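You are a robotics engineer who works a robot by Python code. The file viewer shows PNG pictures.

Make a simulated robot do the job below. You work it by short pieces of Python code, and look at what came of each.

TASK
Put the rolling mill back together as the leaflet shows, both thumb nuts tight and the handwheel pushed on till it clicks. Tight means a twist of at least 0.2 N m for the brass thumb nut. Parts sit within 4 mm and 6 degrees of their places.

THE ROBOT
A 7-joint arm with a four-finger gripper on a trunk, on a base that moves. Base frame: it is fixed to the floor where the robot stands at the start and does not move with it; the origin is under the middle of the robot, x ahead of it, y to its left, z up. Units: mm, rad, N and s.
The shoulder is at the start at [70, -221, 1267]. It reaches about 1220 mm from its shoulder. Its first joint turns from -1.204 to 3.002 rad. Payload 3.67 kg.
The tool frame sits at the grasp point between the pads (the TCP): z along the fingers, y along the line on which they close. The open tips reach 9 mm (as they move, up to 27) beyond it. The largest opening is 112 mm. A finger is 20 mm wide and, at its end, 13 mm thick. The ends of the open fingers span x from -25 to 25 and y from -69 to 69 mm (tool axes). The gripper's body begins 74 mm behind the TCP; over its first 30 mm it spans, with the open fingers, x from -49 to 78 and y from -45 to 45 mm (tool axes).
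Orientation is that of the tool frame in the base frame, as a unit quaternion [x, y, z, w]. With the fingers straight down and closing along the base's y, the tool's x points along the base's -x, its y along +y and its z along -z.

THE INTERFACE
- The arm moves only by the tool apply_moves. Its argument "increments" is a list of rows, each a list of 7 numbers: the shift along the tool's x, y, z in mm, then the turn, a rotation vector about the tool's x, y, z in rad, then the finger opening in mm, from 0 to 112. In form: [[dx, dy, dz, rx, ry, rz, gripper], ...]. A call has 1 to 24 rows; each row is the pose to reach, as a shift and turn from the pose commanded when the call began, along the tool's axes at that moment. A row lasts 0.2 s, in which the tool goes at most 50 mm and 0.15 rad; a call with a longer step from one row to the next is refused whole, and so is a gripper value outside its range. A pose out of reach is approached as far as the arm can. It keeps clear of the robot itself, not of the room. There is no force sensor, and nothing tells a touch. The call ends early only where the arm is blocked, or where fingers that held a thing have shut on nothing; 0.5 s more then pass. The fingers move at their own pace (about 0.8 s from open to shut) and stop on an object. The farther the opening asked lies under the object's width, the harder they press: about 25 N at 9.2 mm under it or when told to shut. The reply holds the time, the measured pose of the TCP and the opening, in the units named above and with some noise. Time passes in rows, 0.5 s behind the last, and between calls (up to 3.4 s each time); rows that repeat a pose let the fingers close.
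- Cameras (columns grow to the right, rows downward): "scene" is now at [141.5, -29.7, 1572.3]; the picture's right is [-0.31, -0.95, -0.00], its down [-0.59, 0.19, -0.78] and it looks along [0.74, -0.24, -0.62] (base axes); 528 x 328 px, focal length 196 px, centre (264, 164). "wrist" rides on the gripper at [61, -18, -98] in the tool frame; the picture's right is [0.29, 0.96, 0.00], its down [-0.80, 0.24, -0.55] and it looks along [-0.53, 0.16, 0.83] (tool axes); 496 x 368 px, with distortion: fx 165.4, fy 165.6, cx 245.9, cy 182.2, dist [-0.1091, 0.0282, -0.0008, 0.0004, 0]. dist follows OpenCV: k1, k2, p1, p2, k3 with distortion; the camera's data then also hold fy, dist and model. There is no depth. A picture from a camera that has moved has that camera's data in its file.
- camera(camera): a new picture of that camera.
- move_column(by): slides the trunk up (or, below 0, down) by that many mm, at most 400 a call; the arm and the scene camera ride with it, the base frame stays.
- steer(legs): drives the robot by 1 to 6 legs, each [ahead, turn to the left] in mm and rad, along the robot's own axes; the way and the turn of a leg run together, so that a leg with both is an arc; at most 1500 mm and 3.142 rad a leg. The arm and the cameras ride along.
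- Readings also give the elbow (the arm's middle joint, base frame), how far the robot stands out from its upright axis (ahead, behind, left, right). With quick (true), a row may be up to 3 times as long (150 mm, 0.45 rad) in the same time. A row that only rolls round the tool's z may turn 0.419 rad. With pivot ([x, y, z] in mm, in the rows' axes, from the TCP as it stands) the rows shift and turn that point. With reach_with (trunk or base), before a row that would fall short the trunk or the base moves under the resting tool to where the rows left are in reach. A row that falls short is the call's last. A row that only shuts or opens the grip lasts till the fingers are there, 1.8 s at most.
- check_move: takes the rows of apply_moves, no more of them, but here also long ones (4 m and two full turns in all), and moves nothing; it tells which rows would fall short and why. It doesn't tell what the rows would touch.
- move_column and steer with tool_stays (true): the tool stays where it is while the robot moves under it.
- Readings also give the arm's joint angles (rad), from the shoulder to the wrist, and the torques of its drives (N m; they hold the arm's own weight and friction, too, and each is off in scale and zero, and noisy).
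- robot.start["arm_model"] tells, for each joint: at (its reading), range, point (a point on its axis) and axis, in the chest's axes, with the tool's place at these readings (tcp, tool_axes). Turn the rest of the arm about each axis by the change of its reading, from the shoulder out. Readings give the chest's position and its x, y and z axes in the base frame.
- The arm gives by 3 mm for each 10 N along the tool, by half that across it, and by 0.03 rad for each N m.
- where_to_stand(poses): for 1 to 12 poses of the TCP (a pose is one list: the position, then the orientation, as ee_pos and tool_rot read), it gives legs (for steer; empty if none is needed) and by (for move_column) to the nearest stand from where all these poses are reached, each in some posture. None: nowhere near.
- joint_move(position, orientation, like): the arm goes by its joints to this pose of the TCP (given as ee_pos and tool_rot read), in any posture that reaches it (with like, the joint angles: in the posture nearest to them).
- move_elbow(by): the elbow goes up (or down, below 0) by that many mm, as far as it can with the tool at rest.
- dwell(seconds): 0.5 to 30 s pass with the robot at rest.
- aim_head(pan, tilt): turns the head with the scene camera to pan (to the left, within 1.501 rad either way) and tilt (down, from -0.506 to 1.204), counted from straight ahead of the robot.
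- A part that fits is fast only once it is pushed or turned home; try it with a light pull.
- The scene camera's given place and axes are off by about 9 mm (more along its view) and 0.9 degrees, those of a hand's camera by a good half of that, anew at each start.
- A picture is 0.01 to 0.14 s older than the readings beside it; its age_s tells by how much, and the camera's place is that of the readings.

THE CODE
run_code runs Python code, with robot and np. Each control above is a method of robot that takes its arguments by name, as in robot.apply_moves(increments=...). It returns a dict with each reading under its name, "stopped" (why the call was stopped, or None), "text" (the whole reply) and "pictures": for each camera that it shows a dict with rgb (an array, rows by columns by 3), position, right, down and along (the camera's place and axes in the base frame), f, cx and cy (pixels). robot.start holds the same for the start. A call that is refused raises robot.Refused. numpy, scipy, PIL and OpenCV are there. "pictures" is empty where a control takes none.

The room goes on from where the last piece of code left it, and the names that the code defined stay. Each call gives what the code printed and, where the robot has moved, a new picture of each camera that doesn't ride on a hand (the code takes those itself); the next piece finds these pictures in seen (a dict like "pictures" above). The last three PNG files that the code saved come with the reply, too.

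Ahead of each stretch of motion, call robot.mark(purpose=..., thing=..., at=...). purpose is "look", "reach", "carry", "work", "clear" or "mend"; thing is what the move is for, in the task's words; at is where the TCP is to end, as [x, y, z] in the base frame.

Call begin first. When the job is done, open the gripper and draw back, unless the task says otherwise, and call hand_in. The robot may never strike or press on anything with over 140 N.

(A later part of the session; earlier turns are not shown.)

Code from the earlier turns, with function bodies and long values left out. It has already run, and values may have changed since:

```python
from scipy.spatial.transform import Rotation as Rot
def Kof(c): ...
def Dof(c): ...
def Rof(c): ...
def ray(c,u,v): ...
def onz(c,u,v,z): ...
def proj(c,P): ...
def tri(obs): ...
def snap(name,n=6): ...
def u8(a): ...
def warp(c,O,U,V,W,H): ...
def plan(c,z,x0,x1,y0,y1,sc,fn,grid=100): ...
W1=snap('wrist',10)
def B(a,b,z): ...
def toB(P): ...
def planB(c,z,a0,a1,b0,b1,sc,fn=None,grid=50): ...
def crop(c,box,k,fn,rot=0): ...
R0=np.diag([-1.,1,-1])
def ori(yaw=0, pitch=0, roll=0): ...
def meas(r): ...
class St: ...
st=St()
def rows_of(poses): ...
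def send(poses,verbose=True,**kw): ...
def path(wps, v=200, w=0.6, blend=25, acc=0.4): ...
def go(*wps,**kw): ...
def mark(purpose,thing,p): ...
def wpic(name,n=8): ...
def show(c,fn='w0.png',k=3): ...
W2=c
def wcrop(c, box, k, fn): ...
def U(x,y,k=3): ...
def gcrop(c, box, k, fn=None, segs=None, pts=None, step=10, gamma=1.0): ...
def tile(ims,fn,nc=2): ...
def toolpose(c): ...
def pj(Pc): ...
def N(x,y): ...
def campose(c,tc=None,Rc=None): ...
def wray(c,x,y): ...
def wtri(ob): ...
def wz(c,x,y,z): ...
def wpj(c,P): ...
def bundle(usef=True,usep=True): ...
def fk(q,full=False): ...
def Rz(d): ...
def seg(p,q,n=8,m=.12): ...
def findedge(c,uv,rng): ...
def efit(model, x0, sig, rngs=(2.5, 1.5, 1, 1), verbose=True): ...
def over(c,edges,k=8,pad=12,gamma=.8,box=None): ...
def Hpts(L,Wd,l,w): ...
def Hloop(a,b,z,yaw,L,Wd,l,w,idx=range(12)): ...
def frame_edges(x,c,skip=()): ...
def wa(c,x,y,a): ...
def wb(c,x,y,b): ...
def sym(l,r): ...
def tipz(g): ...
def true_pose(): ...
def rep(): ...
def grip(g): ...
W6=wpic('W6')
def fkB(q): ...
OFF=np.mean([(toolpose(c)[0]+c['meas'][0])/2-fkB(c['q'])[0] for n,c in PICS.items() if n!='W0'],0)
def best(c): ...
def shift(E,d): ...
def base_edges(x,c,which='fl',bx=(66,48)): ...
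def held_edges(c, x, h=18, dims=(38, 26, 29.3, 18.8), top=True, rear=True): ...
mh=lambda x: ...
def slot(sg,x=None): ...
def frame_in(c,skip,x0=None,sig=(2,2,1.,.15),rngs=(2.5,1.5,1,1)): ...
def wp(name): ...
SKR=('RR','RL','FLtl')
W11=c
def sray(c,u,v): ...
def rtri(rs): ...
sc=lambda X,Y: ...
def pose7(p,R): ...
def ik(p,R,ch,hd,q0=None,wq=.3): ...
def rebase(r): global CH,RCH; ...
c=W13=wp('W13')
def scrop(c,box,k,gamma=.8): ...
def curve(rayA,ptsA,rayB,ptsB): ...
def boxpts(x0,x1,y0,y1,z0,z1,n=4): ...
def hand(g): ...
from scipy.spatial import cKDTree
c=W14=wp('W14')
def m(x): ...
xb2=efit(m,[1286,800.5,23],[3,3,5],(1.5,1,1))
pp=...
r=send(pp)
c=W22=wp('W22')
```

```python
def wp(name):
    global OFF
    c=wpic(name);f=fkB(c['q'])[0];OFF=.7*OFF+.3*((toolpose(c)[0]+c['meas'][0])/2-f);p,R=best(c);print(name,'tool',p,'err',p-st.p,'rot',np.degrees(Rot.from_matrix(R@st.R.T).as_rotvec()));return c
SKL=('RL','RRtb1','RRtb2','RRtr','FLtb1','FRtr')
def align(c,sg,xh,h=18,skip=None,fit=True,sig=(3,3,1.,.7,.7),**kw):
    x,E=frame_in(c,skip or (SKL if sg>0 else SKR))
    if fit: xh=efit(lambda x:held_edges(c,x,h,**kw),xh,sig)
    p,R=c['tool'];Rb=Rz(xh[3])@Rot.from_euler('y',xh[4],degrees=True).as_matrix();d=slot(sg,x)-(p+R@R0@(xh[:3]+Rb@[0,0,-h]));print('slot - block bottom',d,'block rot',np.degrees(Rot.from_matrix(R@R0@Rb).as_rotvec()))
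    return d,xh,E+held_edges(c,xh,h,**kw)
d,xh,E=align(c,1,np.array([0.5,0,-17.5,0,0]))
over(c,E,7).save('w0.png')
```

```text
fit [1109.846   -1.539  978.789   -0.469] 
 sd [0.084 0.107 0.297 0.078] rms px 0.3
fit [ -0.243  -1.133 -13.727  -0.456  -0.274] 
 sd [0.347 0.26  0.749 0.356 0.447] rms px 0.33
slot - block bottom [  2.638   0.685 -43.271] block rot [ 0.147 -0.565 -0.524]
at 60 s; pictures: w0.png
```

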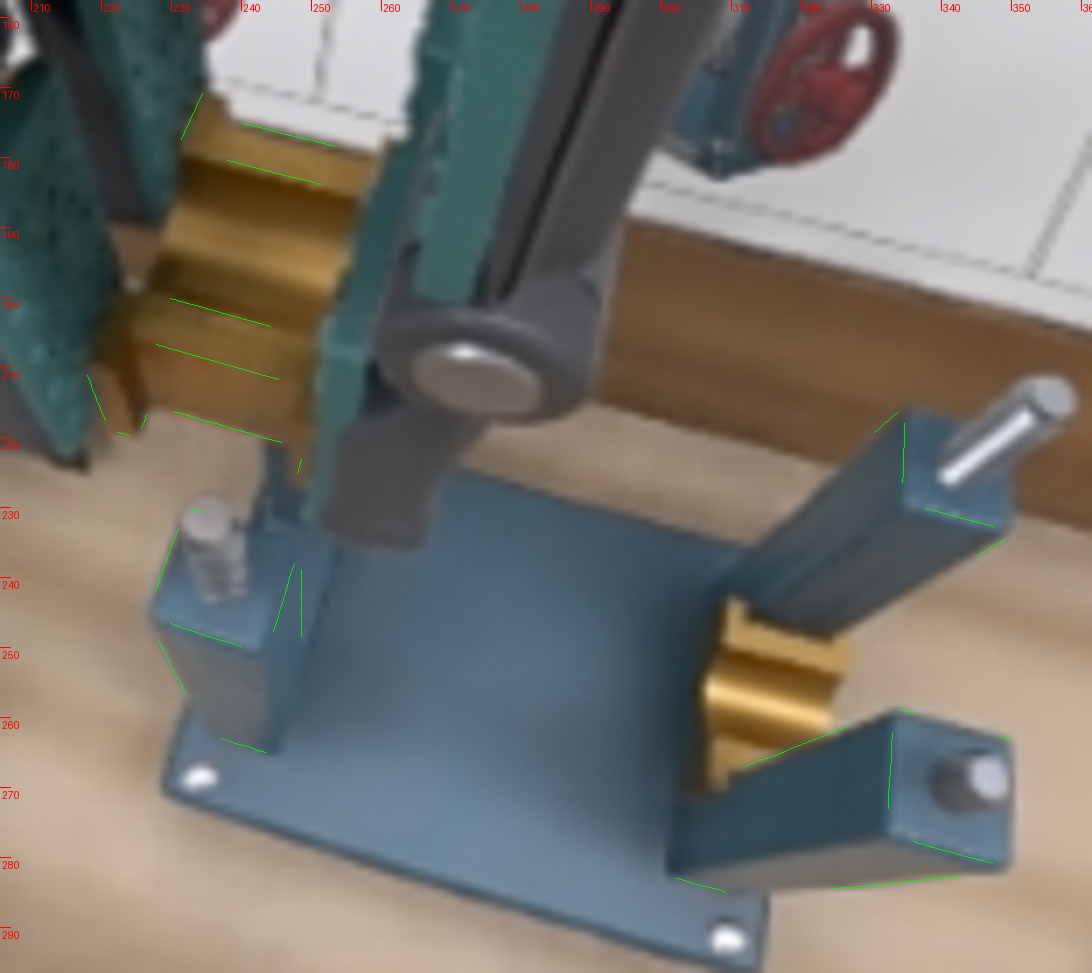

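```python
d,xh,E=align(c,1,np.array([1.4,-.1,-17.5,0.2,0.5]),sig=(3,.1,.4,.5,.5))
r=go((st.p+[d[0],d[1],d[2]+3.5],ori(-.5,-.2),None,70))
c=wp('W23');d,xh,E=align(c,1,xh,fit=False)
over(c,E,7).save('w0.png')
```

```text
fit [1109.846   -1.539  978.789   -0.469] 
 sd [0.084 0.107 0.297 0.078] rms px 0.3
fit [  1.136  -0.061 -16.825  -0.269   0.771] 
 sd [0.179 0.099 0.364 0.367 0.406] rms px 0.27
slot - block bottom [  1.57   -0.396 -40.183] block rot [ 0.15   0.48  -0.336]
t 61.5 cmd [1111.57    49.604 1015.317] err [-1.467  0.124  0.883] rot [ 0.084  0.042 -0.117] open 25.8 
  q [2.803, 0.682, -0.433, 2.077, -0.817, -0.581, 0.297] tau [25.11, -32.02, 7.99, -6.8, 0.23, 0.51, -0.12]
W23 tool [1110.937   50.177 1017.039] err [-0.634  0.573  1.722] rot [ 0.069 -0.036 -0.069]
fit [1109.401   -1.962  978.62    -0.496] 
 sd [0.068 0.08  0.185 0.065] rms px 0.33
slot - block bottom [-1.874  0.369 -3.594] block rot [ 0.074  0.936 -0.838]
at 62 s; pictures: scene, w0.png
```

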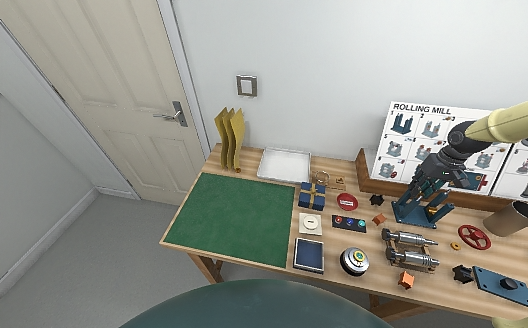

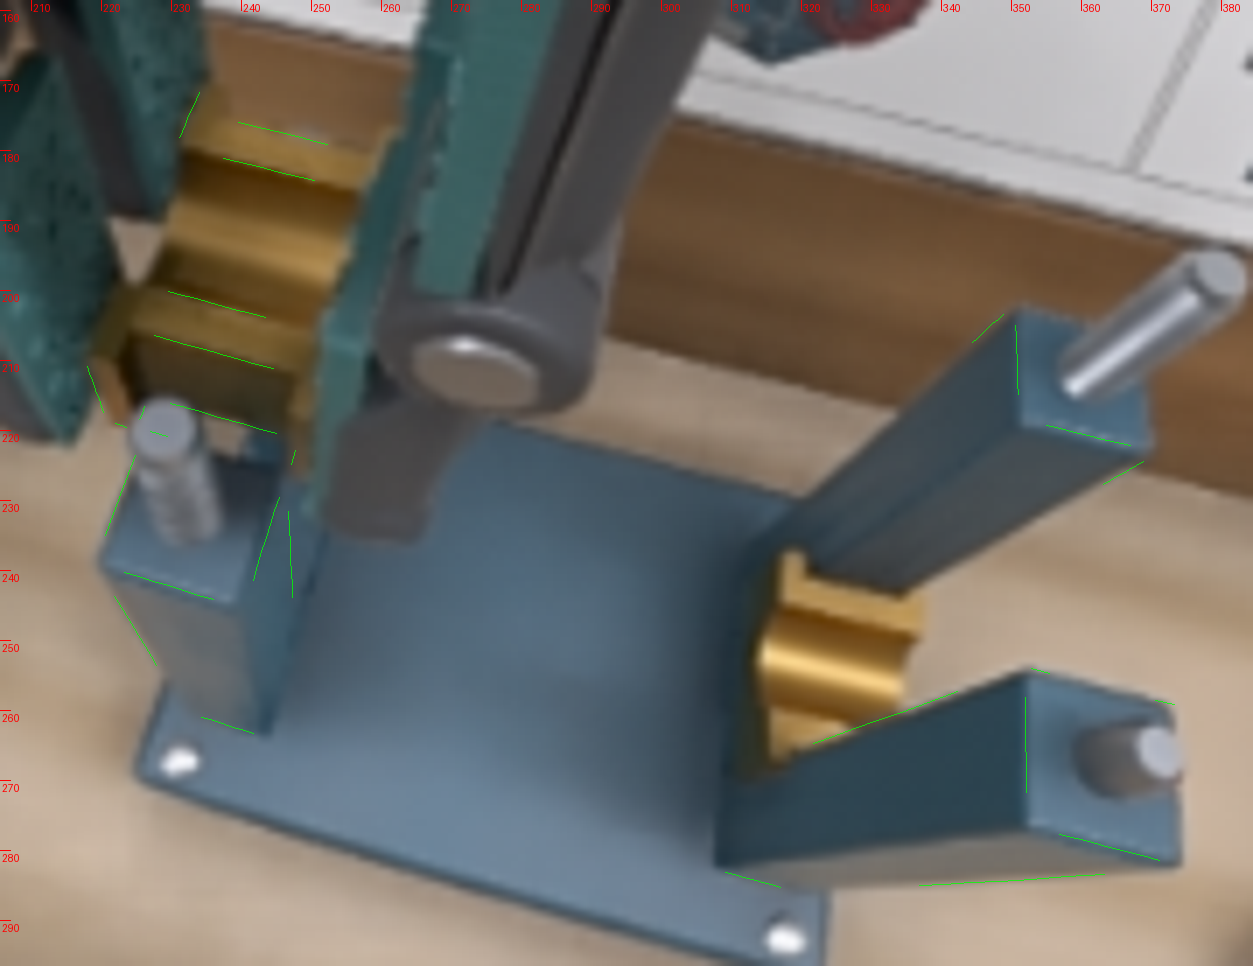

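```python
r=go((st.p+[d[0],d[1],-1.6],None,None,20))
c=wp('W24');d,xh,E=align(c,1,xh,fit=False)
if np.abs(d[:2]).max()<.75:
    z0=c['tool'][0][2]-st.p[2]
    r=go((st.p+[d[0],d[1],d[2]-6],None,None,25))
    c=wp('W25');d,xh,E=align(c,1,xh,fit=False)
over(c,E,7).save('w0.png')
```

```text
t 62.3 cmd [1109.696   49.973 1013.717] err [ 0.433 -0.341  2.383] rot [ 0.084  0.042 -0.117] open 25.8 
  q [2.803, 0.681, -0.435, 2.08, -0.819, -0.578, 0.298] tau [25.16, -31.87, 8.37, -6.75, 0.26, 0.45, -0.11]
W24 tool [1109.771   50.243 1016.132] err [0.075 0.27  2.415] rot [ 0.049 -0.039 -0.029]
fit [1109.869   -2.095  978.576   -0.458] 
 sd [0.07  0.081 0.184 0.065] rms px 0.36
slot - block bottom [-0.277  0.182 -2.731] block rot [ 0.054  0.932 -0.798]
t 63.9 cmd [1109.42    50.154 1004.986] err [-0.664  0.351  2.014] rot [ 0.099 -0.072 -0.004] open 25.8 
  q [2.786, 0.682, -0.436, 2.082, -0.824, -0.555, 0.302] tau [24.59, -31.53, 7.67, -5.9, 0.42, -0.02, -0.07]
W25 tool [1108.974   50.771 1007.367] err [-0.446  0.616  2.381] rot [ 0.114 -0.183 -0.013]
fit [1110.287   -1.849  978.292   -0.466] 
 sd [0.065 0.082 0.169 0.062] rms px 0.35
slot - block bottom [ 0.858 -0.139  5.748] block rot [ 0.119  0.789 -0.782]
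at 64 s; pictures: scene, w0.png
```

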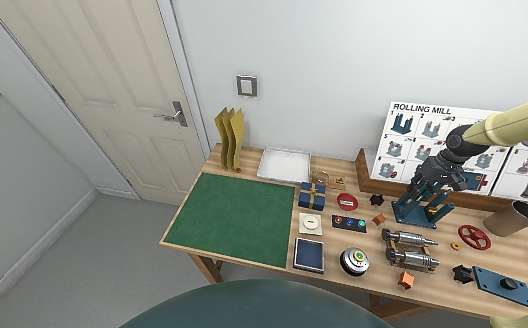

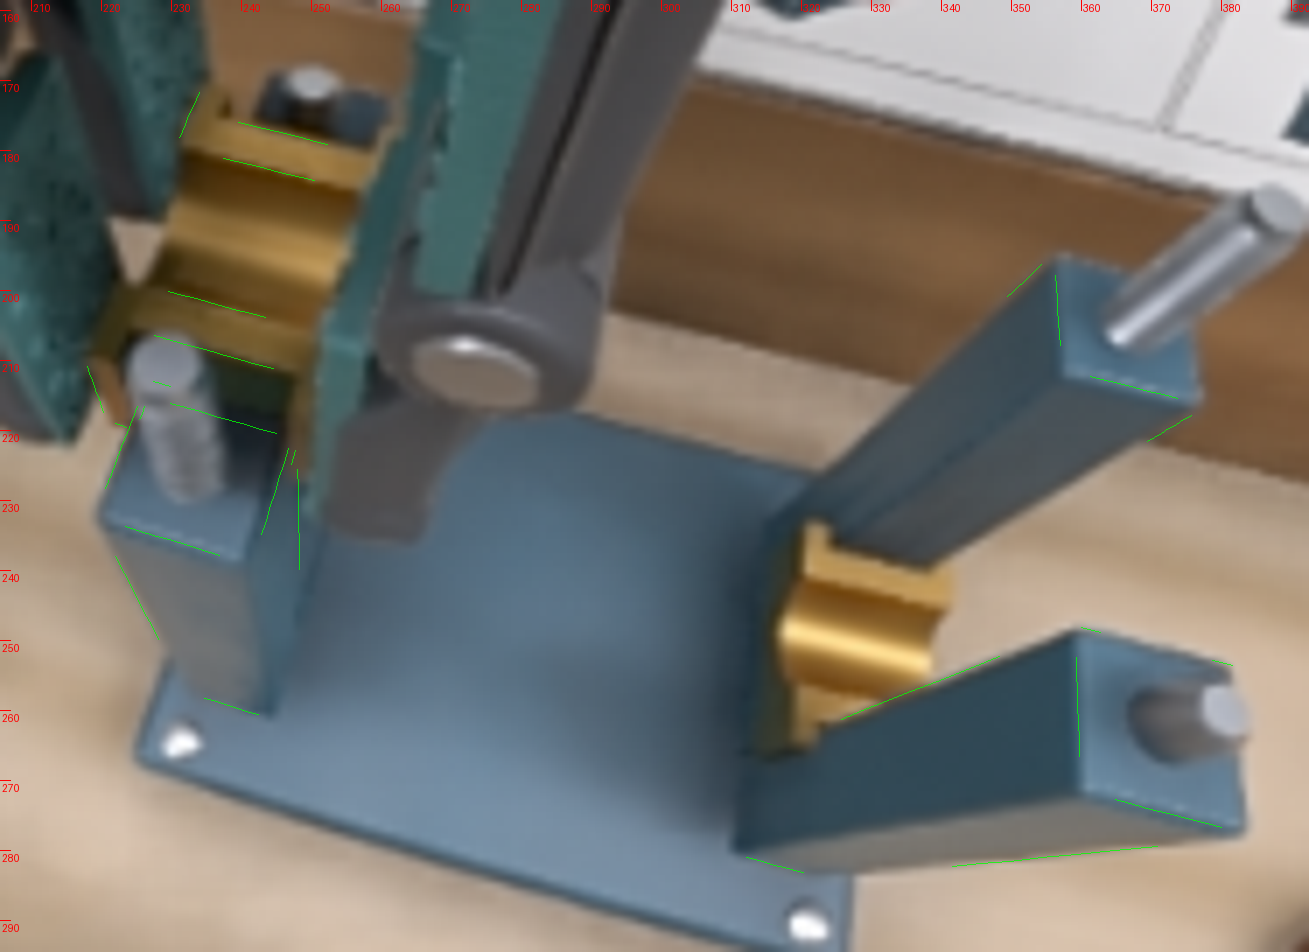

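```python
r=go(((1110.5,50.1,995),None,None,50),((1110.5,50.1,932),None,None,70))
c=wp('W26')
mark('clear','second brass bearing block',(1110.5,50.1,1045))
r=grip(36);c=wp('W27');show(c,'w1.png',2)
r=go(((1110.5,50.1,1042),None,None,150))
c=W28=wp('W28');show(c,'w2.png',3)
```

```text
t 65.9 cmd [1110.5   50.1  932. ] err [-1.584  0.966  1.2  ] rot [ 0.085  0.042 -0.004] open 25.8 
  q [2.613, 0.707, -0.4, 2.056, -0.878, -0.429, 0.353] tau [28.97, -30.38, 5.89, -6.37, 0.15, 0.66, -0.12]
W26 tool [1109.405   50.843  933.43 ] err [-1.095  0.743  1.43 ] rot [ 0.08  -0.015  0.046]
t 66.4 cmd [1110.5   50.1  932. ] err [-1.249  1.263  0.9  ] rot [ 0.198  0.056 -0.004] open 36.2 
  q [2.613, 0.709, -0.4, 2.056, -0.876, -0.429, 0.351] tau [27.96, -28.31, 6.5, -4.74, 0.41, 0.53, -0.08]
W27 tool [1109.433   51.054  933.036] err [-1.067  0.954  1.036] rot [0.198 0.011 0.033]
t 68.1 cmd [1110.5   50.1 1042. ] err [-2.477 -0.723  1.2  ] rot [ 0.198  0.056 -0.004] open 36.2 
  q [2.862, 0.672, -0.445, 2.082, -0.796, -0.63, 0.276] tau [23.39, -31.94, 8.47, -8.02, 0.35, 0.55, -0.07]
W28 tool [1108.435   49.128 1042.777] err [-2.065 -0.972  0.777] rot [0.113 0.022 0.005]
at 68 s; pictures: scene, w1.png, w2.png
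```

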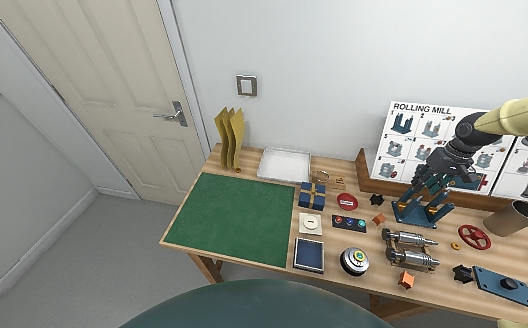

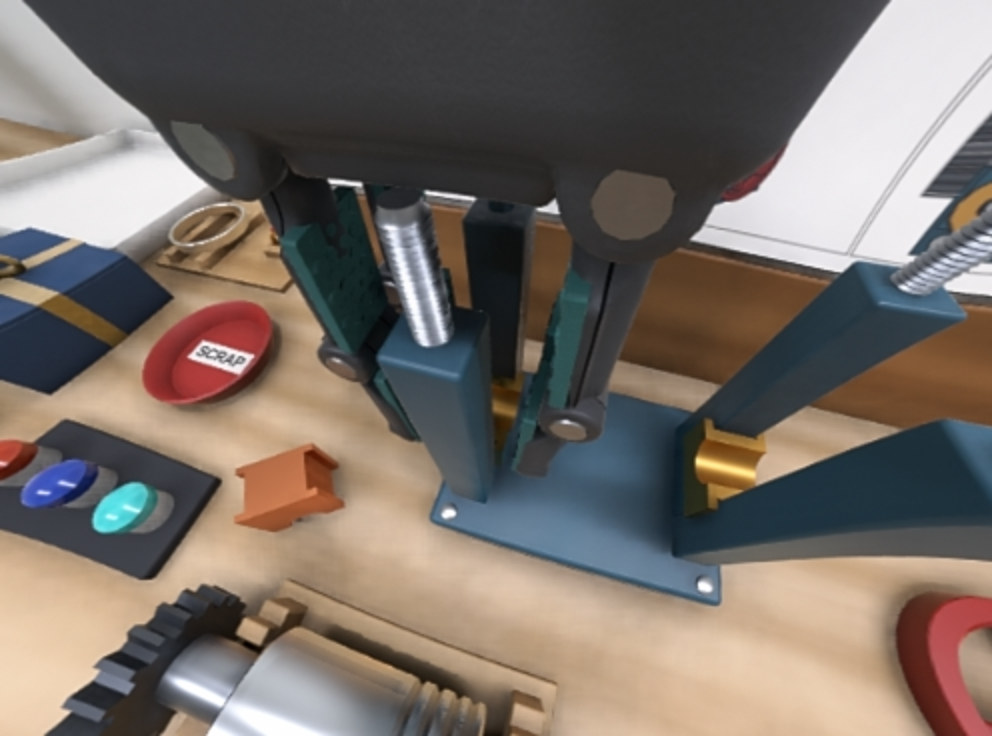

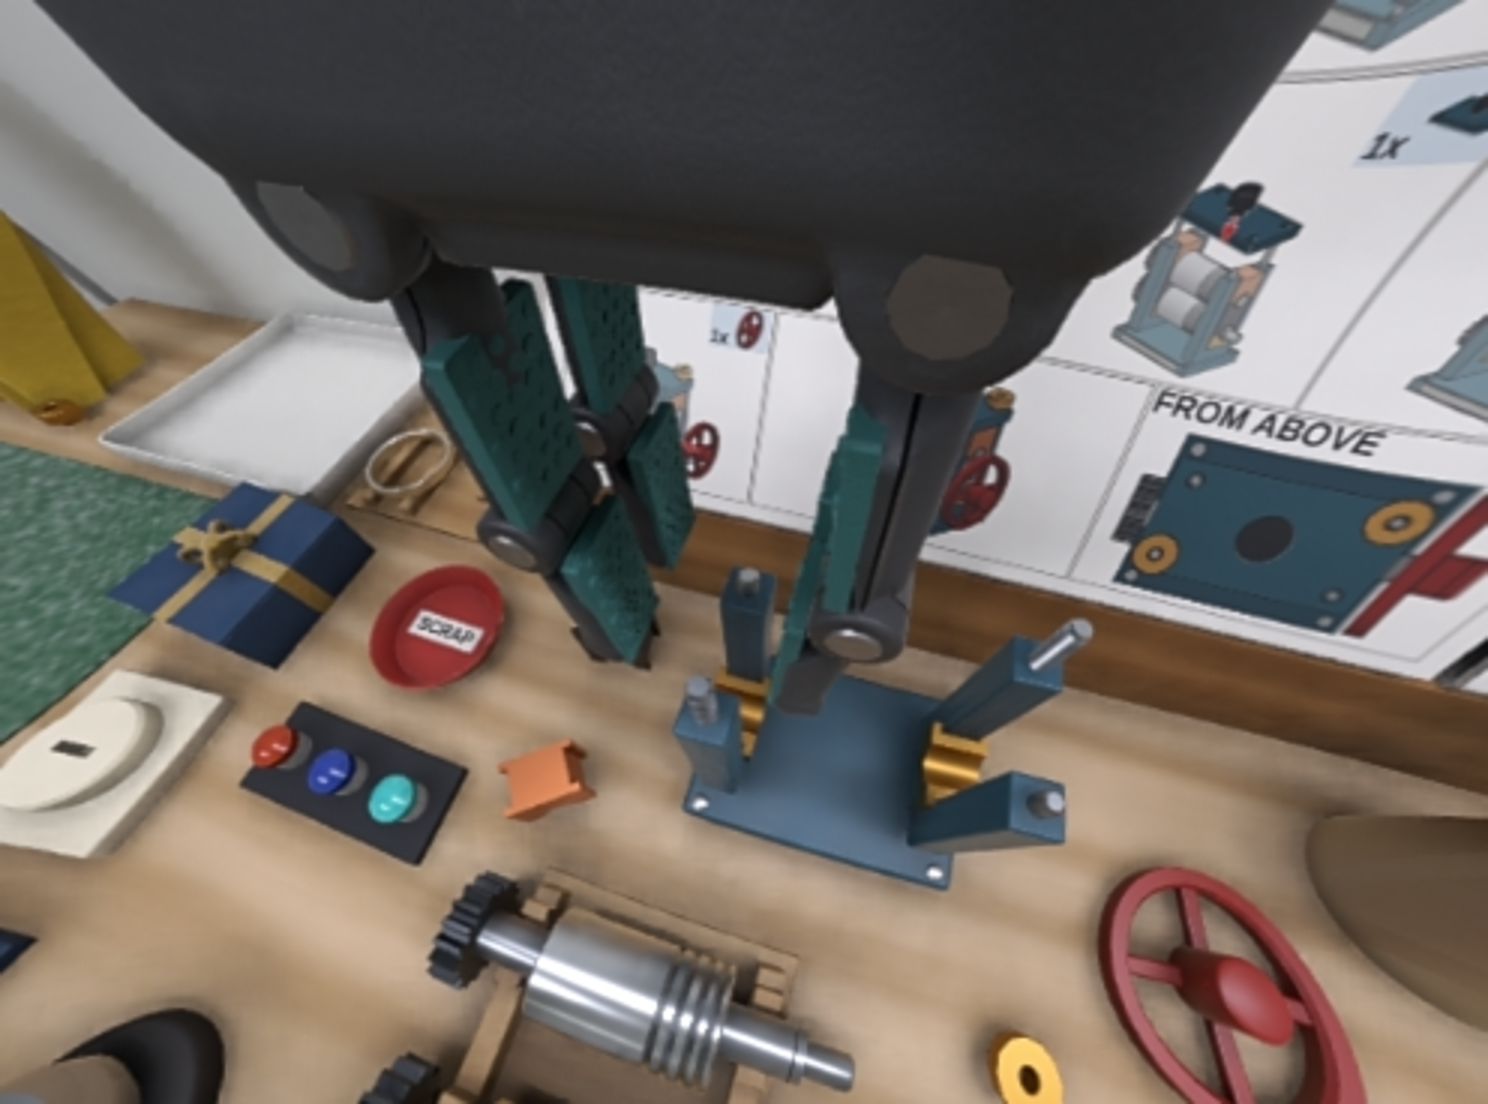

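```python
print(wa(W28,*N(745,678),1125.5),wa(W28,*N(960,737),1125.5))
def cylbasis(c,P,ax):
    o=campose(c)[0];v=o-P;v=v-ax*(v@ax);D=np.linalg.norm(v);u=v/D;return u,np.cross(ax,u),D
def sil(c,P,ax,r,s0,s1,side=(1,-1),n=8):
    u,w,D=cylbasis(c,P,ax);t=np.arccos(min(1,r/D));return [(c,seg(P+ax*s0+r*(np.cos(t)*u+k*np.sin(t)*w),P+ax*s1+r*(np.cos(t)*u+k*np.sin(t)*w),n,.05)) for k in side]
def arc(c,P,ax,r,s,t0=-70,t1=70,n=14):
    u,w,D=cylbasis(c,P,ax);t=np.radians(np.linspace(t0,t1,n))[:,None];return [(c,P+ax*s+r*(np.cos(t)*u+np.sin(t)*w))]
def roll_edges(c,x,long=True):
    P=np.array(x[:3]);ax=Rz(x[3])@[0,1,0];rb,L,rj,sj,rs,se=x[4:10]
    E=sil(c,P,ax,rb,-10,L/2-1)+arc(c,P,ax,rb,L/2)+sil(c,P,ax,rj,-L/2-6,-sj+2,n=5)
    E+=arc(c,P,ax,rb,-L/2,-60,60)+arc(c,P,ax,rj,-sj,-60,60,6)
    if long: E+=sil(c,P,ax,rs,-sj-4,-se+2,n=4)+arc(c,P,ax,rs,-se,-50,50,5)
    return E
vs=[W1,W2,W6,W11,W22,W28]
m=lambda x:sum([roll_edges(c,x) for c in vs],[])
xr=efit(m,[988,54,884,0,19,76,8.5,70,6,90],[5,5,5,2,2,4,2,5,2,5],(4,2.5,1.5,1))
tile([over(c,m(xr),5,pad=32) for c in(W2,W6,W22,W28)],'w0.png')
```

```text
[1125.5     49.939  902.944] [1125.5    -56.392  899.189]
fit [989.27   58.855 879.293  -0.768  20.34   76.455   9.019  71.98    5.628  91.541] 
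 sd [0.07  0.081 0.212 0.064 0.076 0.143 0.084 0.165 0.099 0.178] rms px 0.49
at 68 s; pictures: w0.png
```

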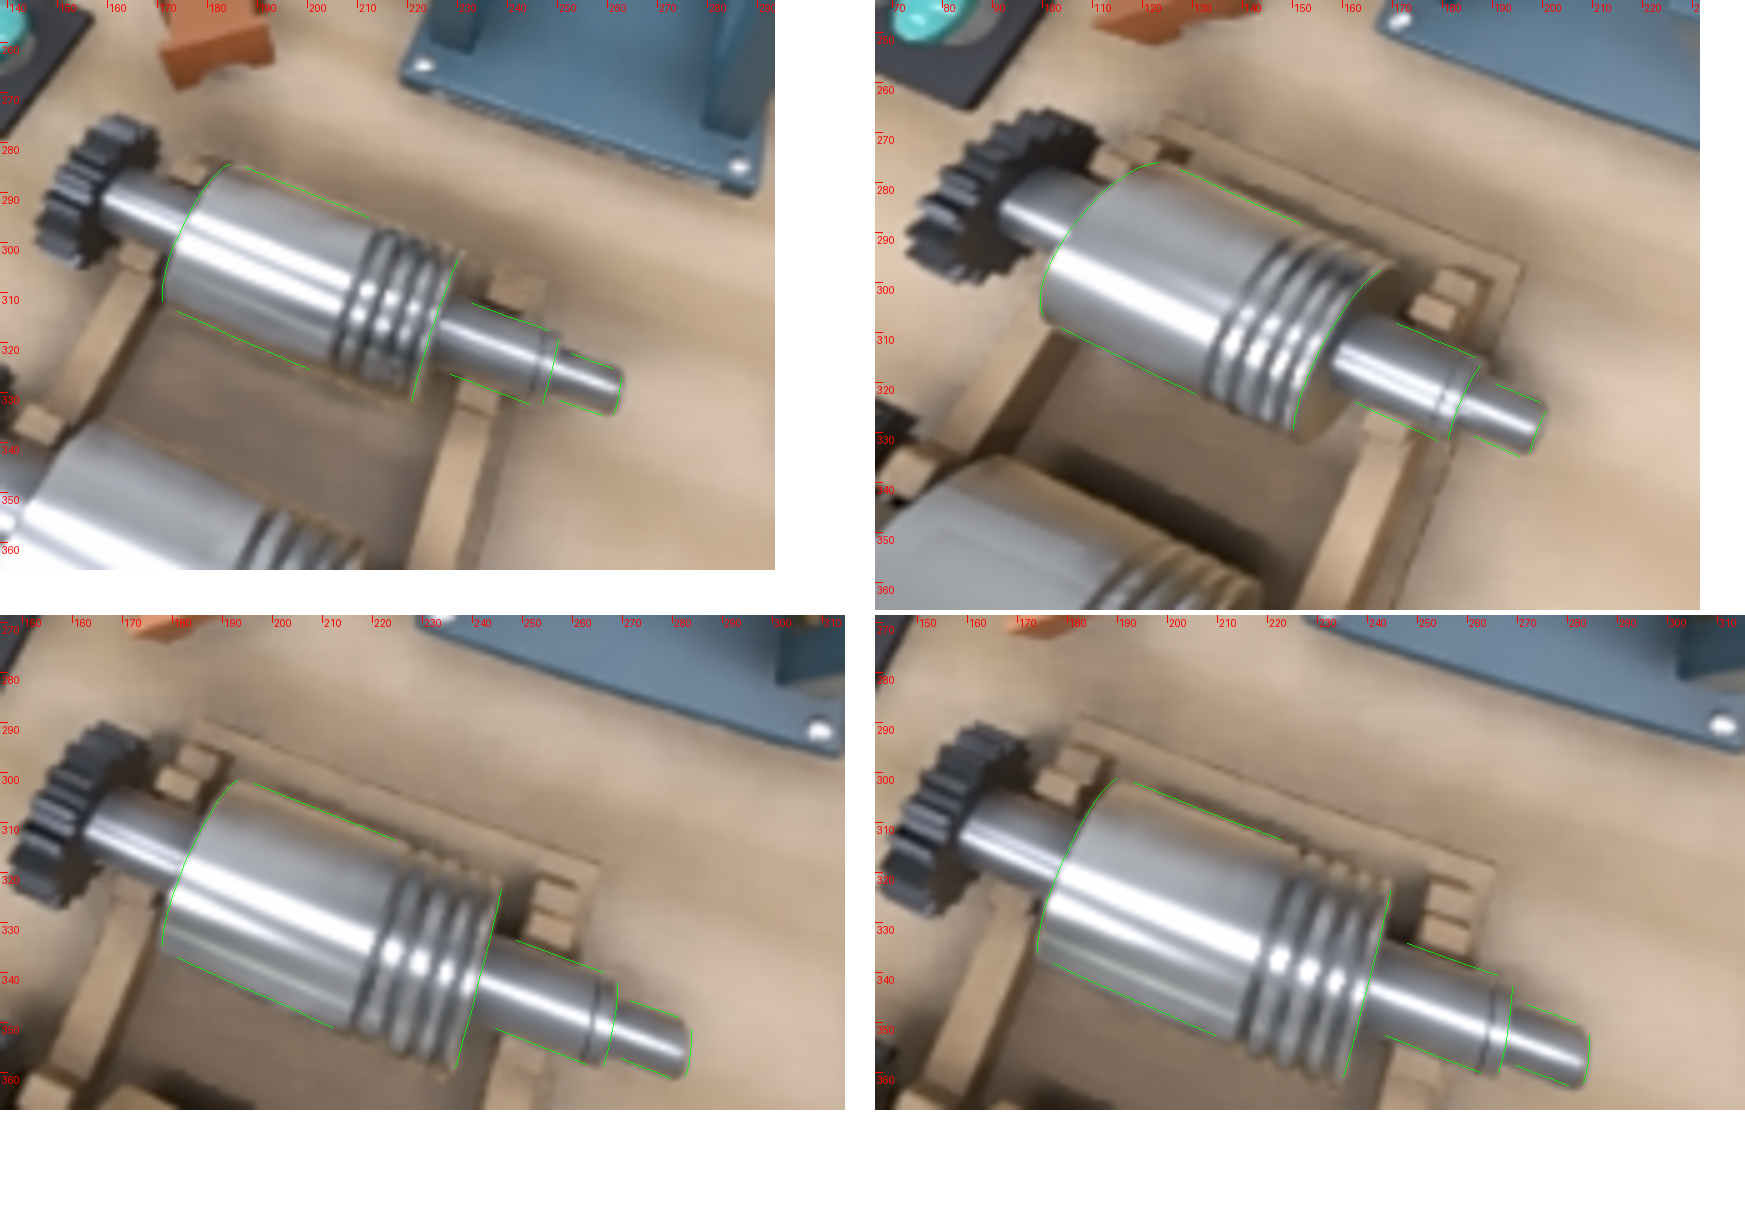

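```python
Lc=[N(35,0),N(130,100),N(180,143),N(222,172)];Rc=np.array([N(1337,0),N(1250,115),N(1190,200),N(1150,245),N(1095,278)])
t=np.linspace(0,4,200);Rr=np.c_[np.interp(t,range(5),Rc[:,0]),np.interp(t,range(5),Rc[:,1])]
for l in Lc:
    o=[sym(l,q) for q in Rr];i=np.argmin([k[1][0] for k in o]);print(o[i])
mark('reach','lower roll',(989.3,60,897))
pp=path([((1040,55,1040),ori(25),64,150),((990,60,960),ori(89.3),64,150)],w=.7);print(len(pp),robot.check_move(increments=rows_of(pp))['text'])
FRM=np.concatenate([boxpts(1110+sa*15.5,1110+sa*32.5,-2+sb*43.5,-2+sb*61.5,900,978,5) for sa in(1,-1) for sb in(1,-1)]+[seg([1086,50.5,978],[1086,50.5,1006],8,0),seg([1134,-55,978],[1134,-55,1006],8,0),seg([1134,50,978],[1134,50,988],3,0),seg([1086,-55,978],[1086,-55,988],3,0)]);FT=cKDTree(FRM)
def clr(pp): return [round(FT.query(hand(g)@R.T+p)[0].min()) for p,R,g in pp]
print(clr(pp))
```

```text
(array([ 25.612,  38.237, -87.73 ]), array([0.02]))
(array([ 25.892,  37.786, -84.031]), array([0.014]))
(array([ 25.673,  36.875, -81.871]), array([0.014]))
(array([ 24.934,  35.975, -79.982]), array([0.112]))
14 every row is in reach
[34, 34, 28, 19, 16, 16, 14, 9, 14, 20, 29, 30, 34, 35]
at 68 s; pictures: scene
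```

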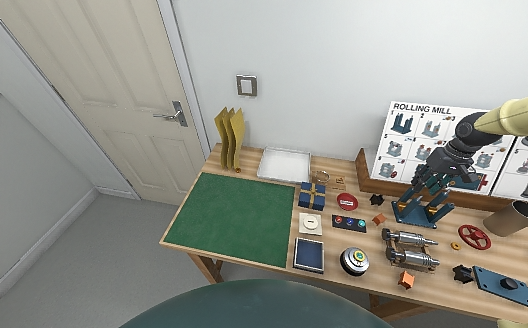

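```python
pp=path([((1025,58,1045),ori(35),58,170),((990,61,955),ori(89.3),58,150)],w=.7);print(clr(pp))
r=send(pp);c=W29=wp('W29');show(c)
over(c,roll_edges(c,xr),6,pad=30).save('w1.png')
```

```text
[31, 31, 27, 19, 19, 21, 20, 21, 19, 26, 33, 33, 37, 38]
t 71.2 cmd [990.  61. 955.] err [-2.953  0.144  2.1  ] rot [-0.02   0.161 -0.297] open 58.2 
  q [2.789, 0.66, -0.592, 2.33, -1.171, -0.316, -0.965] tau [20.65, -30.67, 4.81, -3.5, 0.28, 0.57, -0.18]
W29 tool [987.922  61.829 956.133] err [-2.078  0.829  1.133] rot [-0.015  0.087 -0.322]
at 71 s; pictures: scene, w0.png, w1.png
```

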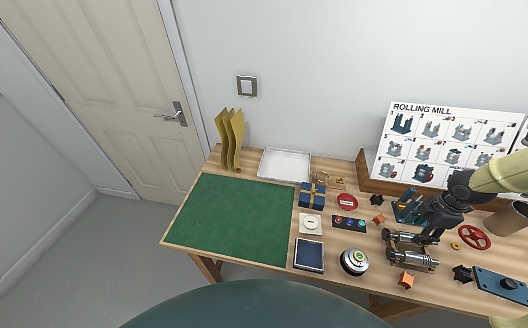

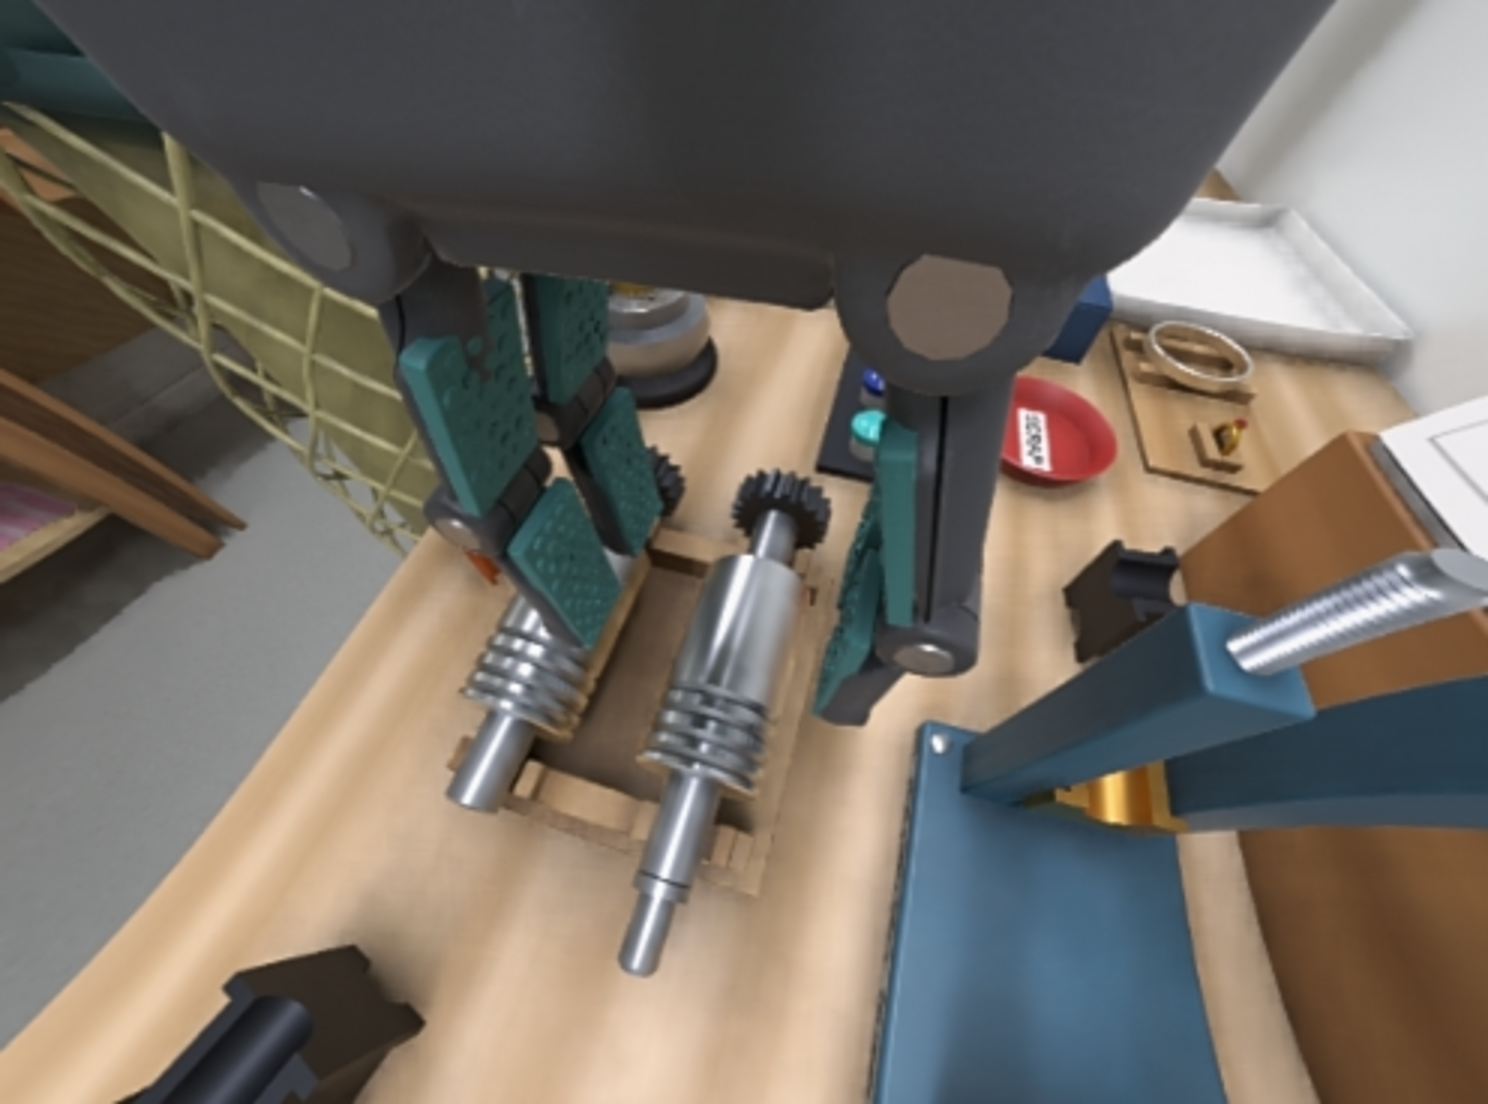

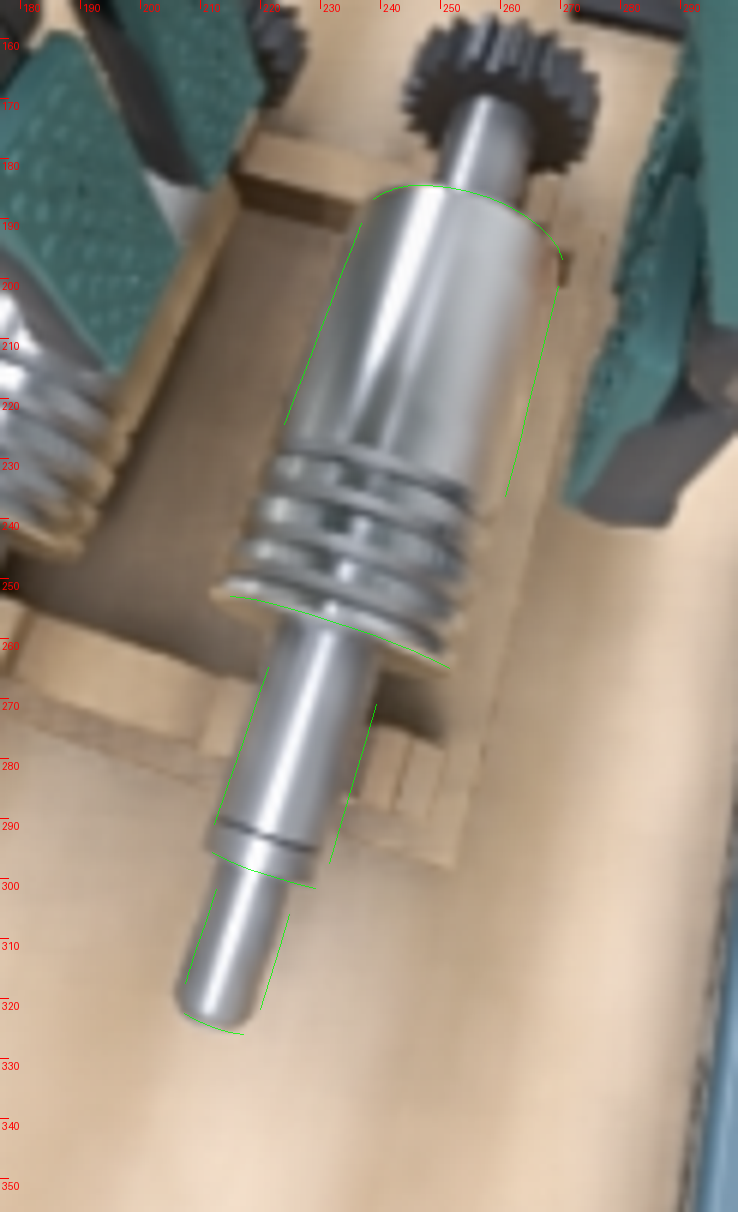

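```python
x1=efit(lambda x:roll_edges(W29,np.r_[x,xr[4:]]),xr[:4],[2,2,.7,1])
r=go(((989.8,61,894.5),ori(89.5),None,100));c=W30=wp('W30')
r=grip(26);c=W31=wp('W31');show(c,'w1.png',2)
mark('carry','lower roll',(1110,0,918))
pp=path([((989.8,61,940),None,None,110),((1020,40,1050),None,None,160),((1110.5,0,1050),None,None,160)])
r=send(pp);c=W32=wp('W32');show(c)
```

```text
fit [988.526  58.813 879.191  -1.147] 
 sd [0.155 0.088 0.262 0.138] rms px 0.42
t 72.8 cmd [989.8  61.  894.5] err [-1.535 -0.15   0.5  ] rot [0.    0.    0.076] open 58.2 
  q [2.536, 0.597, -0.559, 2.293, -1.257, -0.096, -0.843] tau [25.55, -25.8, 2.26, -1.16, 0.24, 0.4, -0.2]
W30 tool [988.623  61.134 894.86 ] err [-1.177  0.134  0.36 ] rot [-0.027  0.041 -0.006]
t 73.3 cmd [989.8  61.  894.5] err [-1.29  -0.292  1.   ] rot [ 0.041 -0.322 -0.015] open 40.8 
  q [2.529, 0.586, -0.565, 2.295, -1.26, -0.073, -0.838] tau [27.89, -23.04, 1.77, -2.01, 0.22, -0.13, -0.29]
W31 tool [988.771  60.779 895.108] err [-1.029 -0.221  0.608] rot [ 0.08  -0.453 -0.028]
t 75.8 cmd [1110.5    0.  1050. ] err [-1.724 -0.531  0.3  ] rot [ 0.091 -0.07   0.076] open 40.8 
  q [2.857, 0.625, -0.55, 2.033, -0.628, -0.599, -1.52] tau [27.24, -36.38, 8.75, -10.89, 0.29, 0.67, -0.09]
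W32 tool [1108.806   -0.066 1050.744] err [-1.694 -0.066  0.744] rot [ 0.004 -0.134  0.045]
at 76 s; pictures: scene, w1.png, w0.png
```

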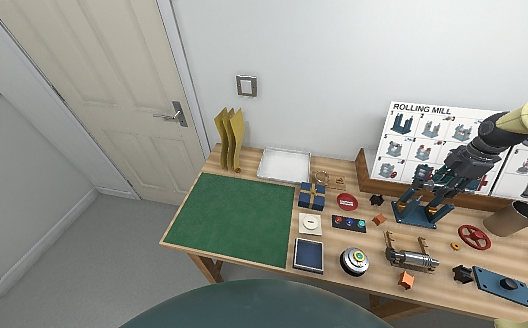

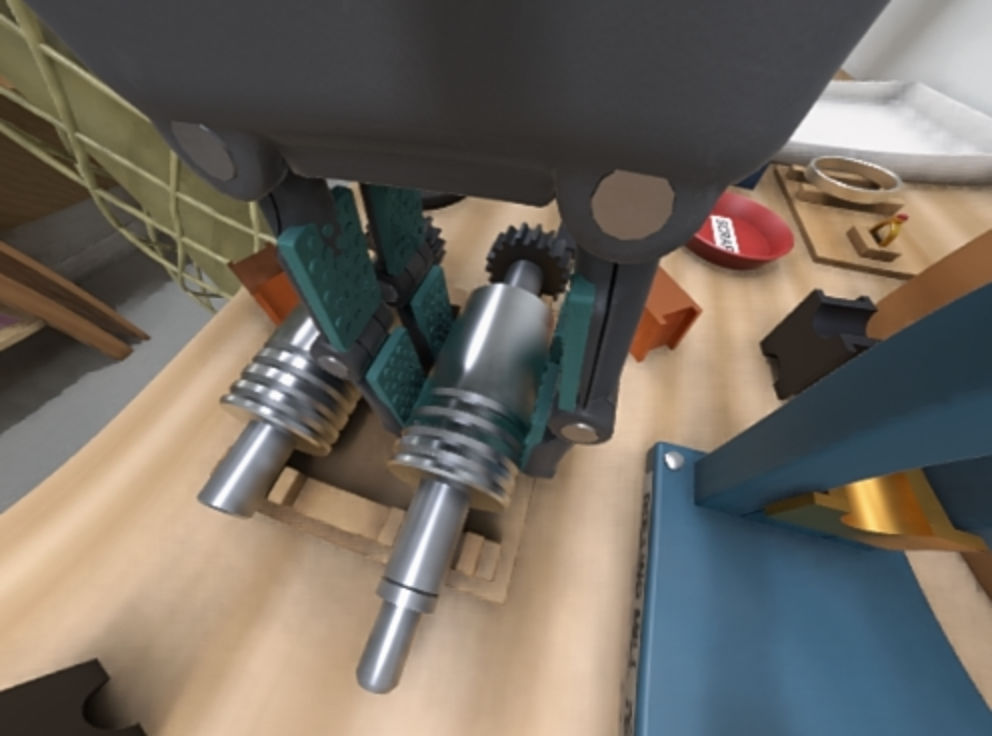

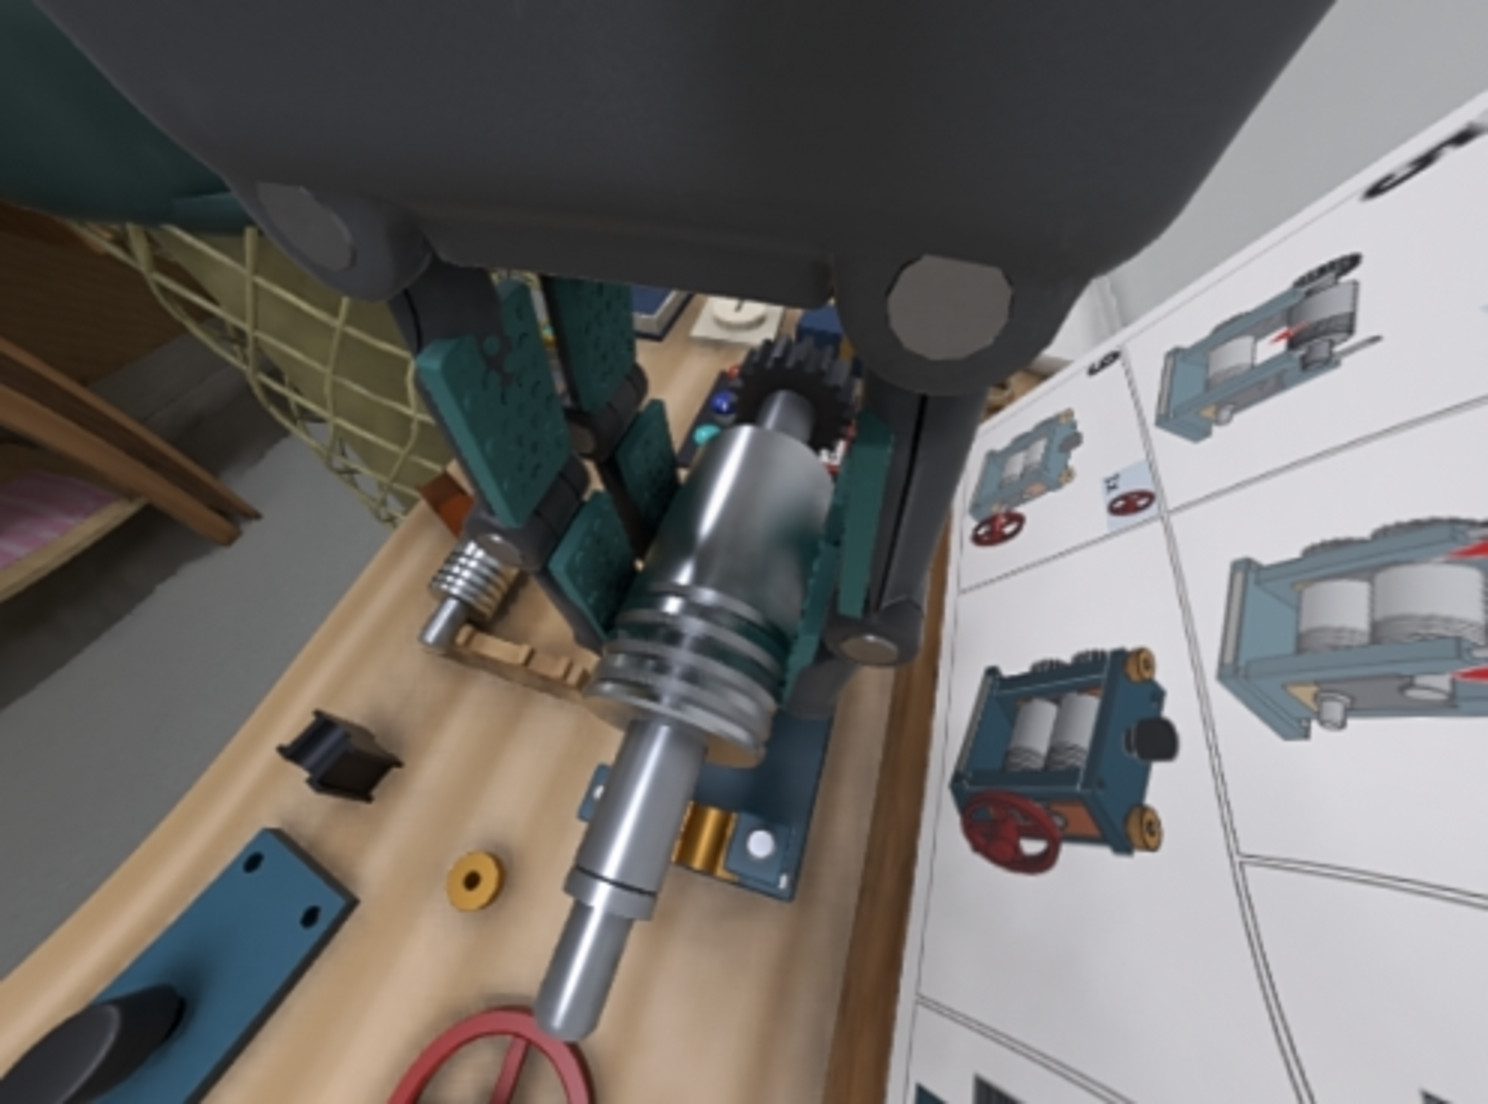

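```python
def hroll(c,x,long=True):
    # roll centre (tool axes), tilt about tool y and turn about tool z in degrees
    p,R=c['tool'];P=p+R@x[:3];ax=R@Rot.from_euler('yz',x[3:5],degrees=True).as_matrix()@[-1,0,0]
    E=sil(c,P,ax,20.3,5,37,(1,-1),6)[:0]+arc(c,P,ax,20.3,38.1,-45,45)+sil(c,P,ax,9,-44,-64,n=8)+arc(c,P,ax,9,-38.1,-60,60,8)+arc(c,P,ax,20.3,-38.1,-55,55)
    if long: E+=sil(c,P,ax,5.7,-76,-89,n=6)+arc(c,P,ax,9,-72,-60,60,8)
    return E,P,ax
c=W32;xg=efit(lambda x:hroll(c,x)[0],[2.2,0,15.7,0,0],[2,.2,.5,1,1]);print(hroll(c,xg)[1:])
SKT=('FL','RL','FR','vl','vr')
x,E=frame_in(c,SKT,[1110,-2,978.5,-.45],(2,2,.3,.05));i1=over(c,E+hroll(c,xg)[0],5)
d=x[:2]-hroll(c,xg)[1][:2];print(d)
r=go(((st.p[0]+d[0]-.5,st.p[1]+d[1],1020),ori(89.55),None,90),((st.p[0]+d[0]-.5,st.p[1]+d[1],943),None,None,90));c=W33=wp('W33');show(c);i1.save('w1.png')
```

```text
fit [ 2.332 -0.046 15.907 -0.738  0.368] 
 sd [0.06  0.13  0.133 0.156 0.124] rms px 0.37
(array([1108.87 ,   -2.398, 1034.837]), array([0.014, 1.   , 0.013]))
fit [1108.25    -3.198  978.642   -0.451] 
 sd [0.15  0.122 0.345 0.05 ] rms px 0.31
[-0.621 -0.8  ]
t 77.9 cmd [1109.379   -0.8    943.   ] err [-3.03  -1.106  0.3  ] rot [ 0.021 -0.161 -0.065] open 40.8 
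  q [2.642, 0.688, -0.511, 2.016, -0.679, -0.412, -1.475] tau [31.98, -35.86, 6.46, -7.38, 0.3, 0.4, -0.17]
W33 tool [1106.259   -1.868  943.71 ] err [-3.121 -1.068  0.71 ] rot [-0.035 -0.198  0.002]
at 78 s; pictures: scene, w0.png, w1.png
```

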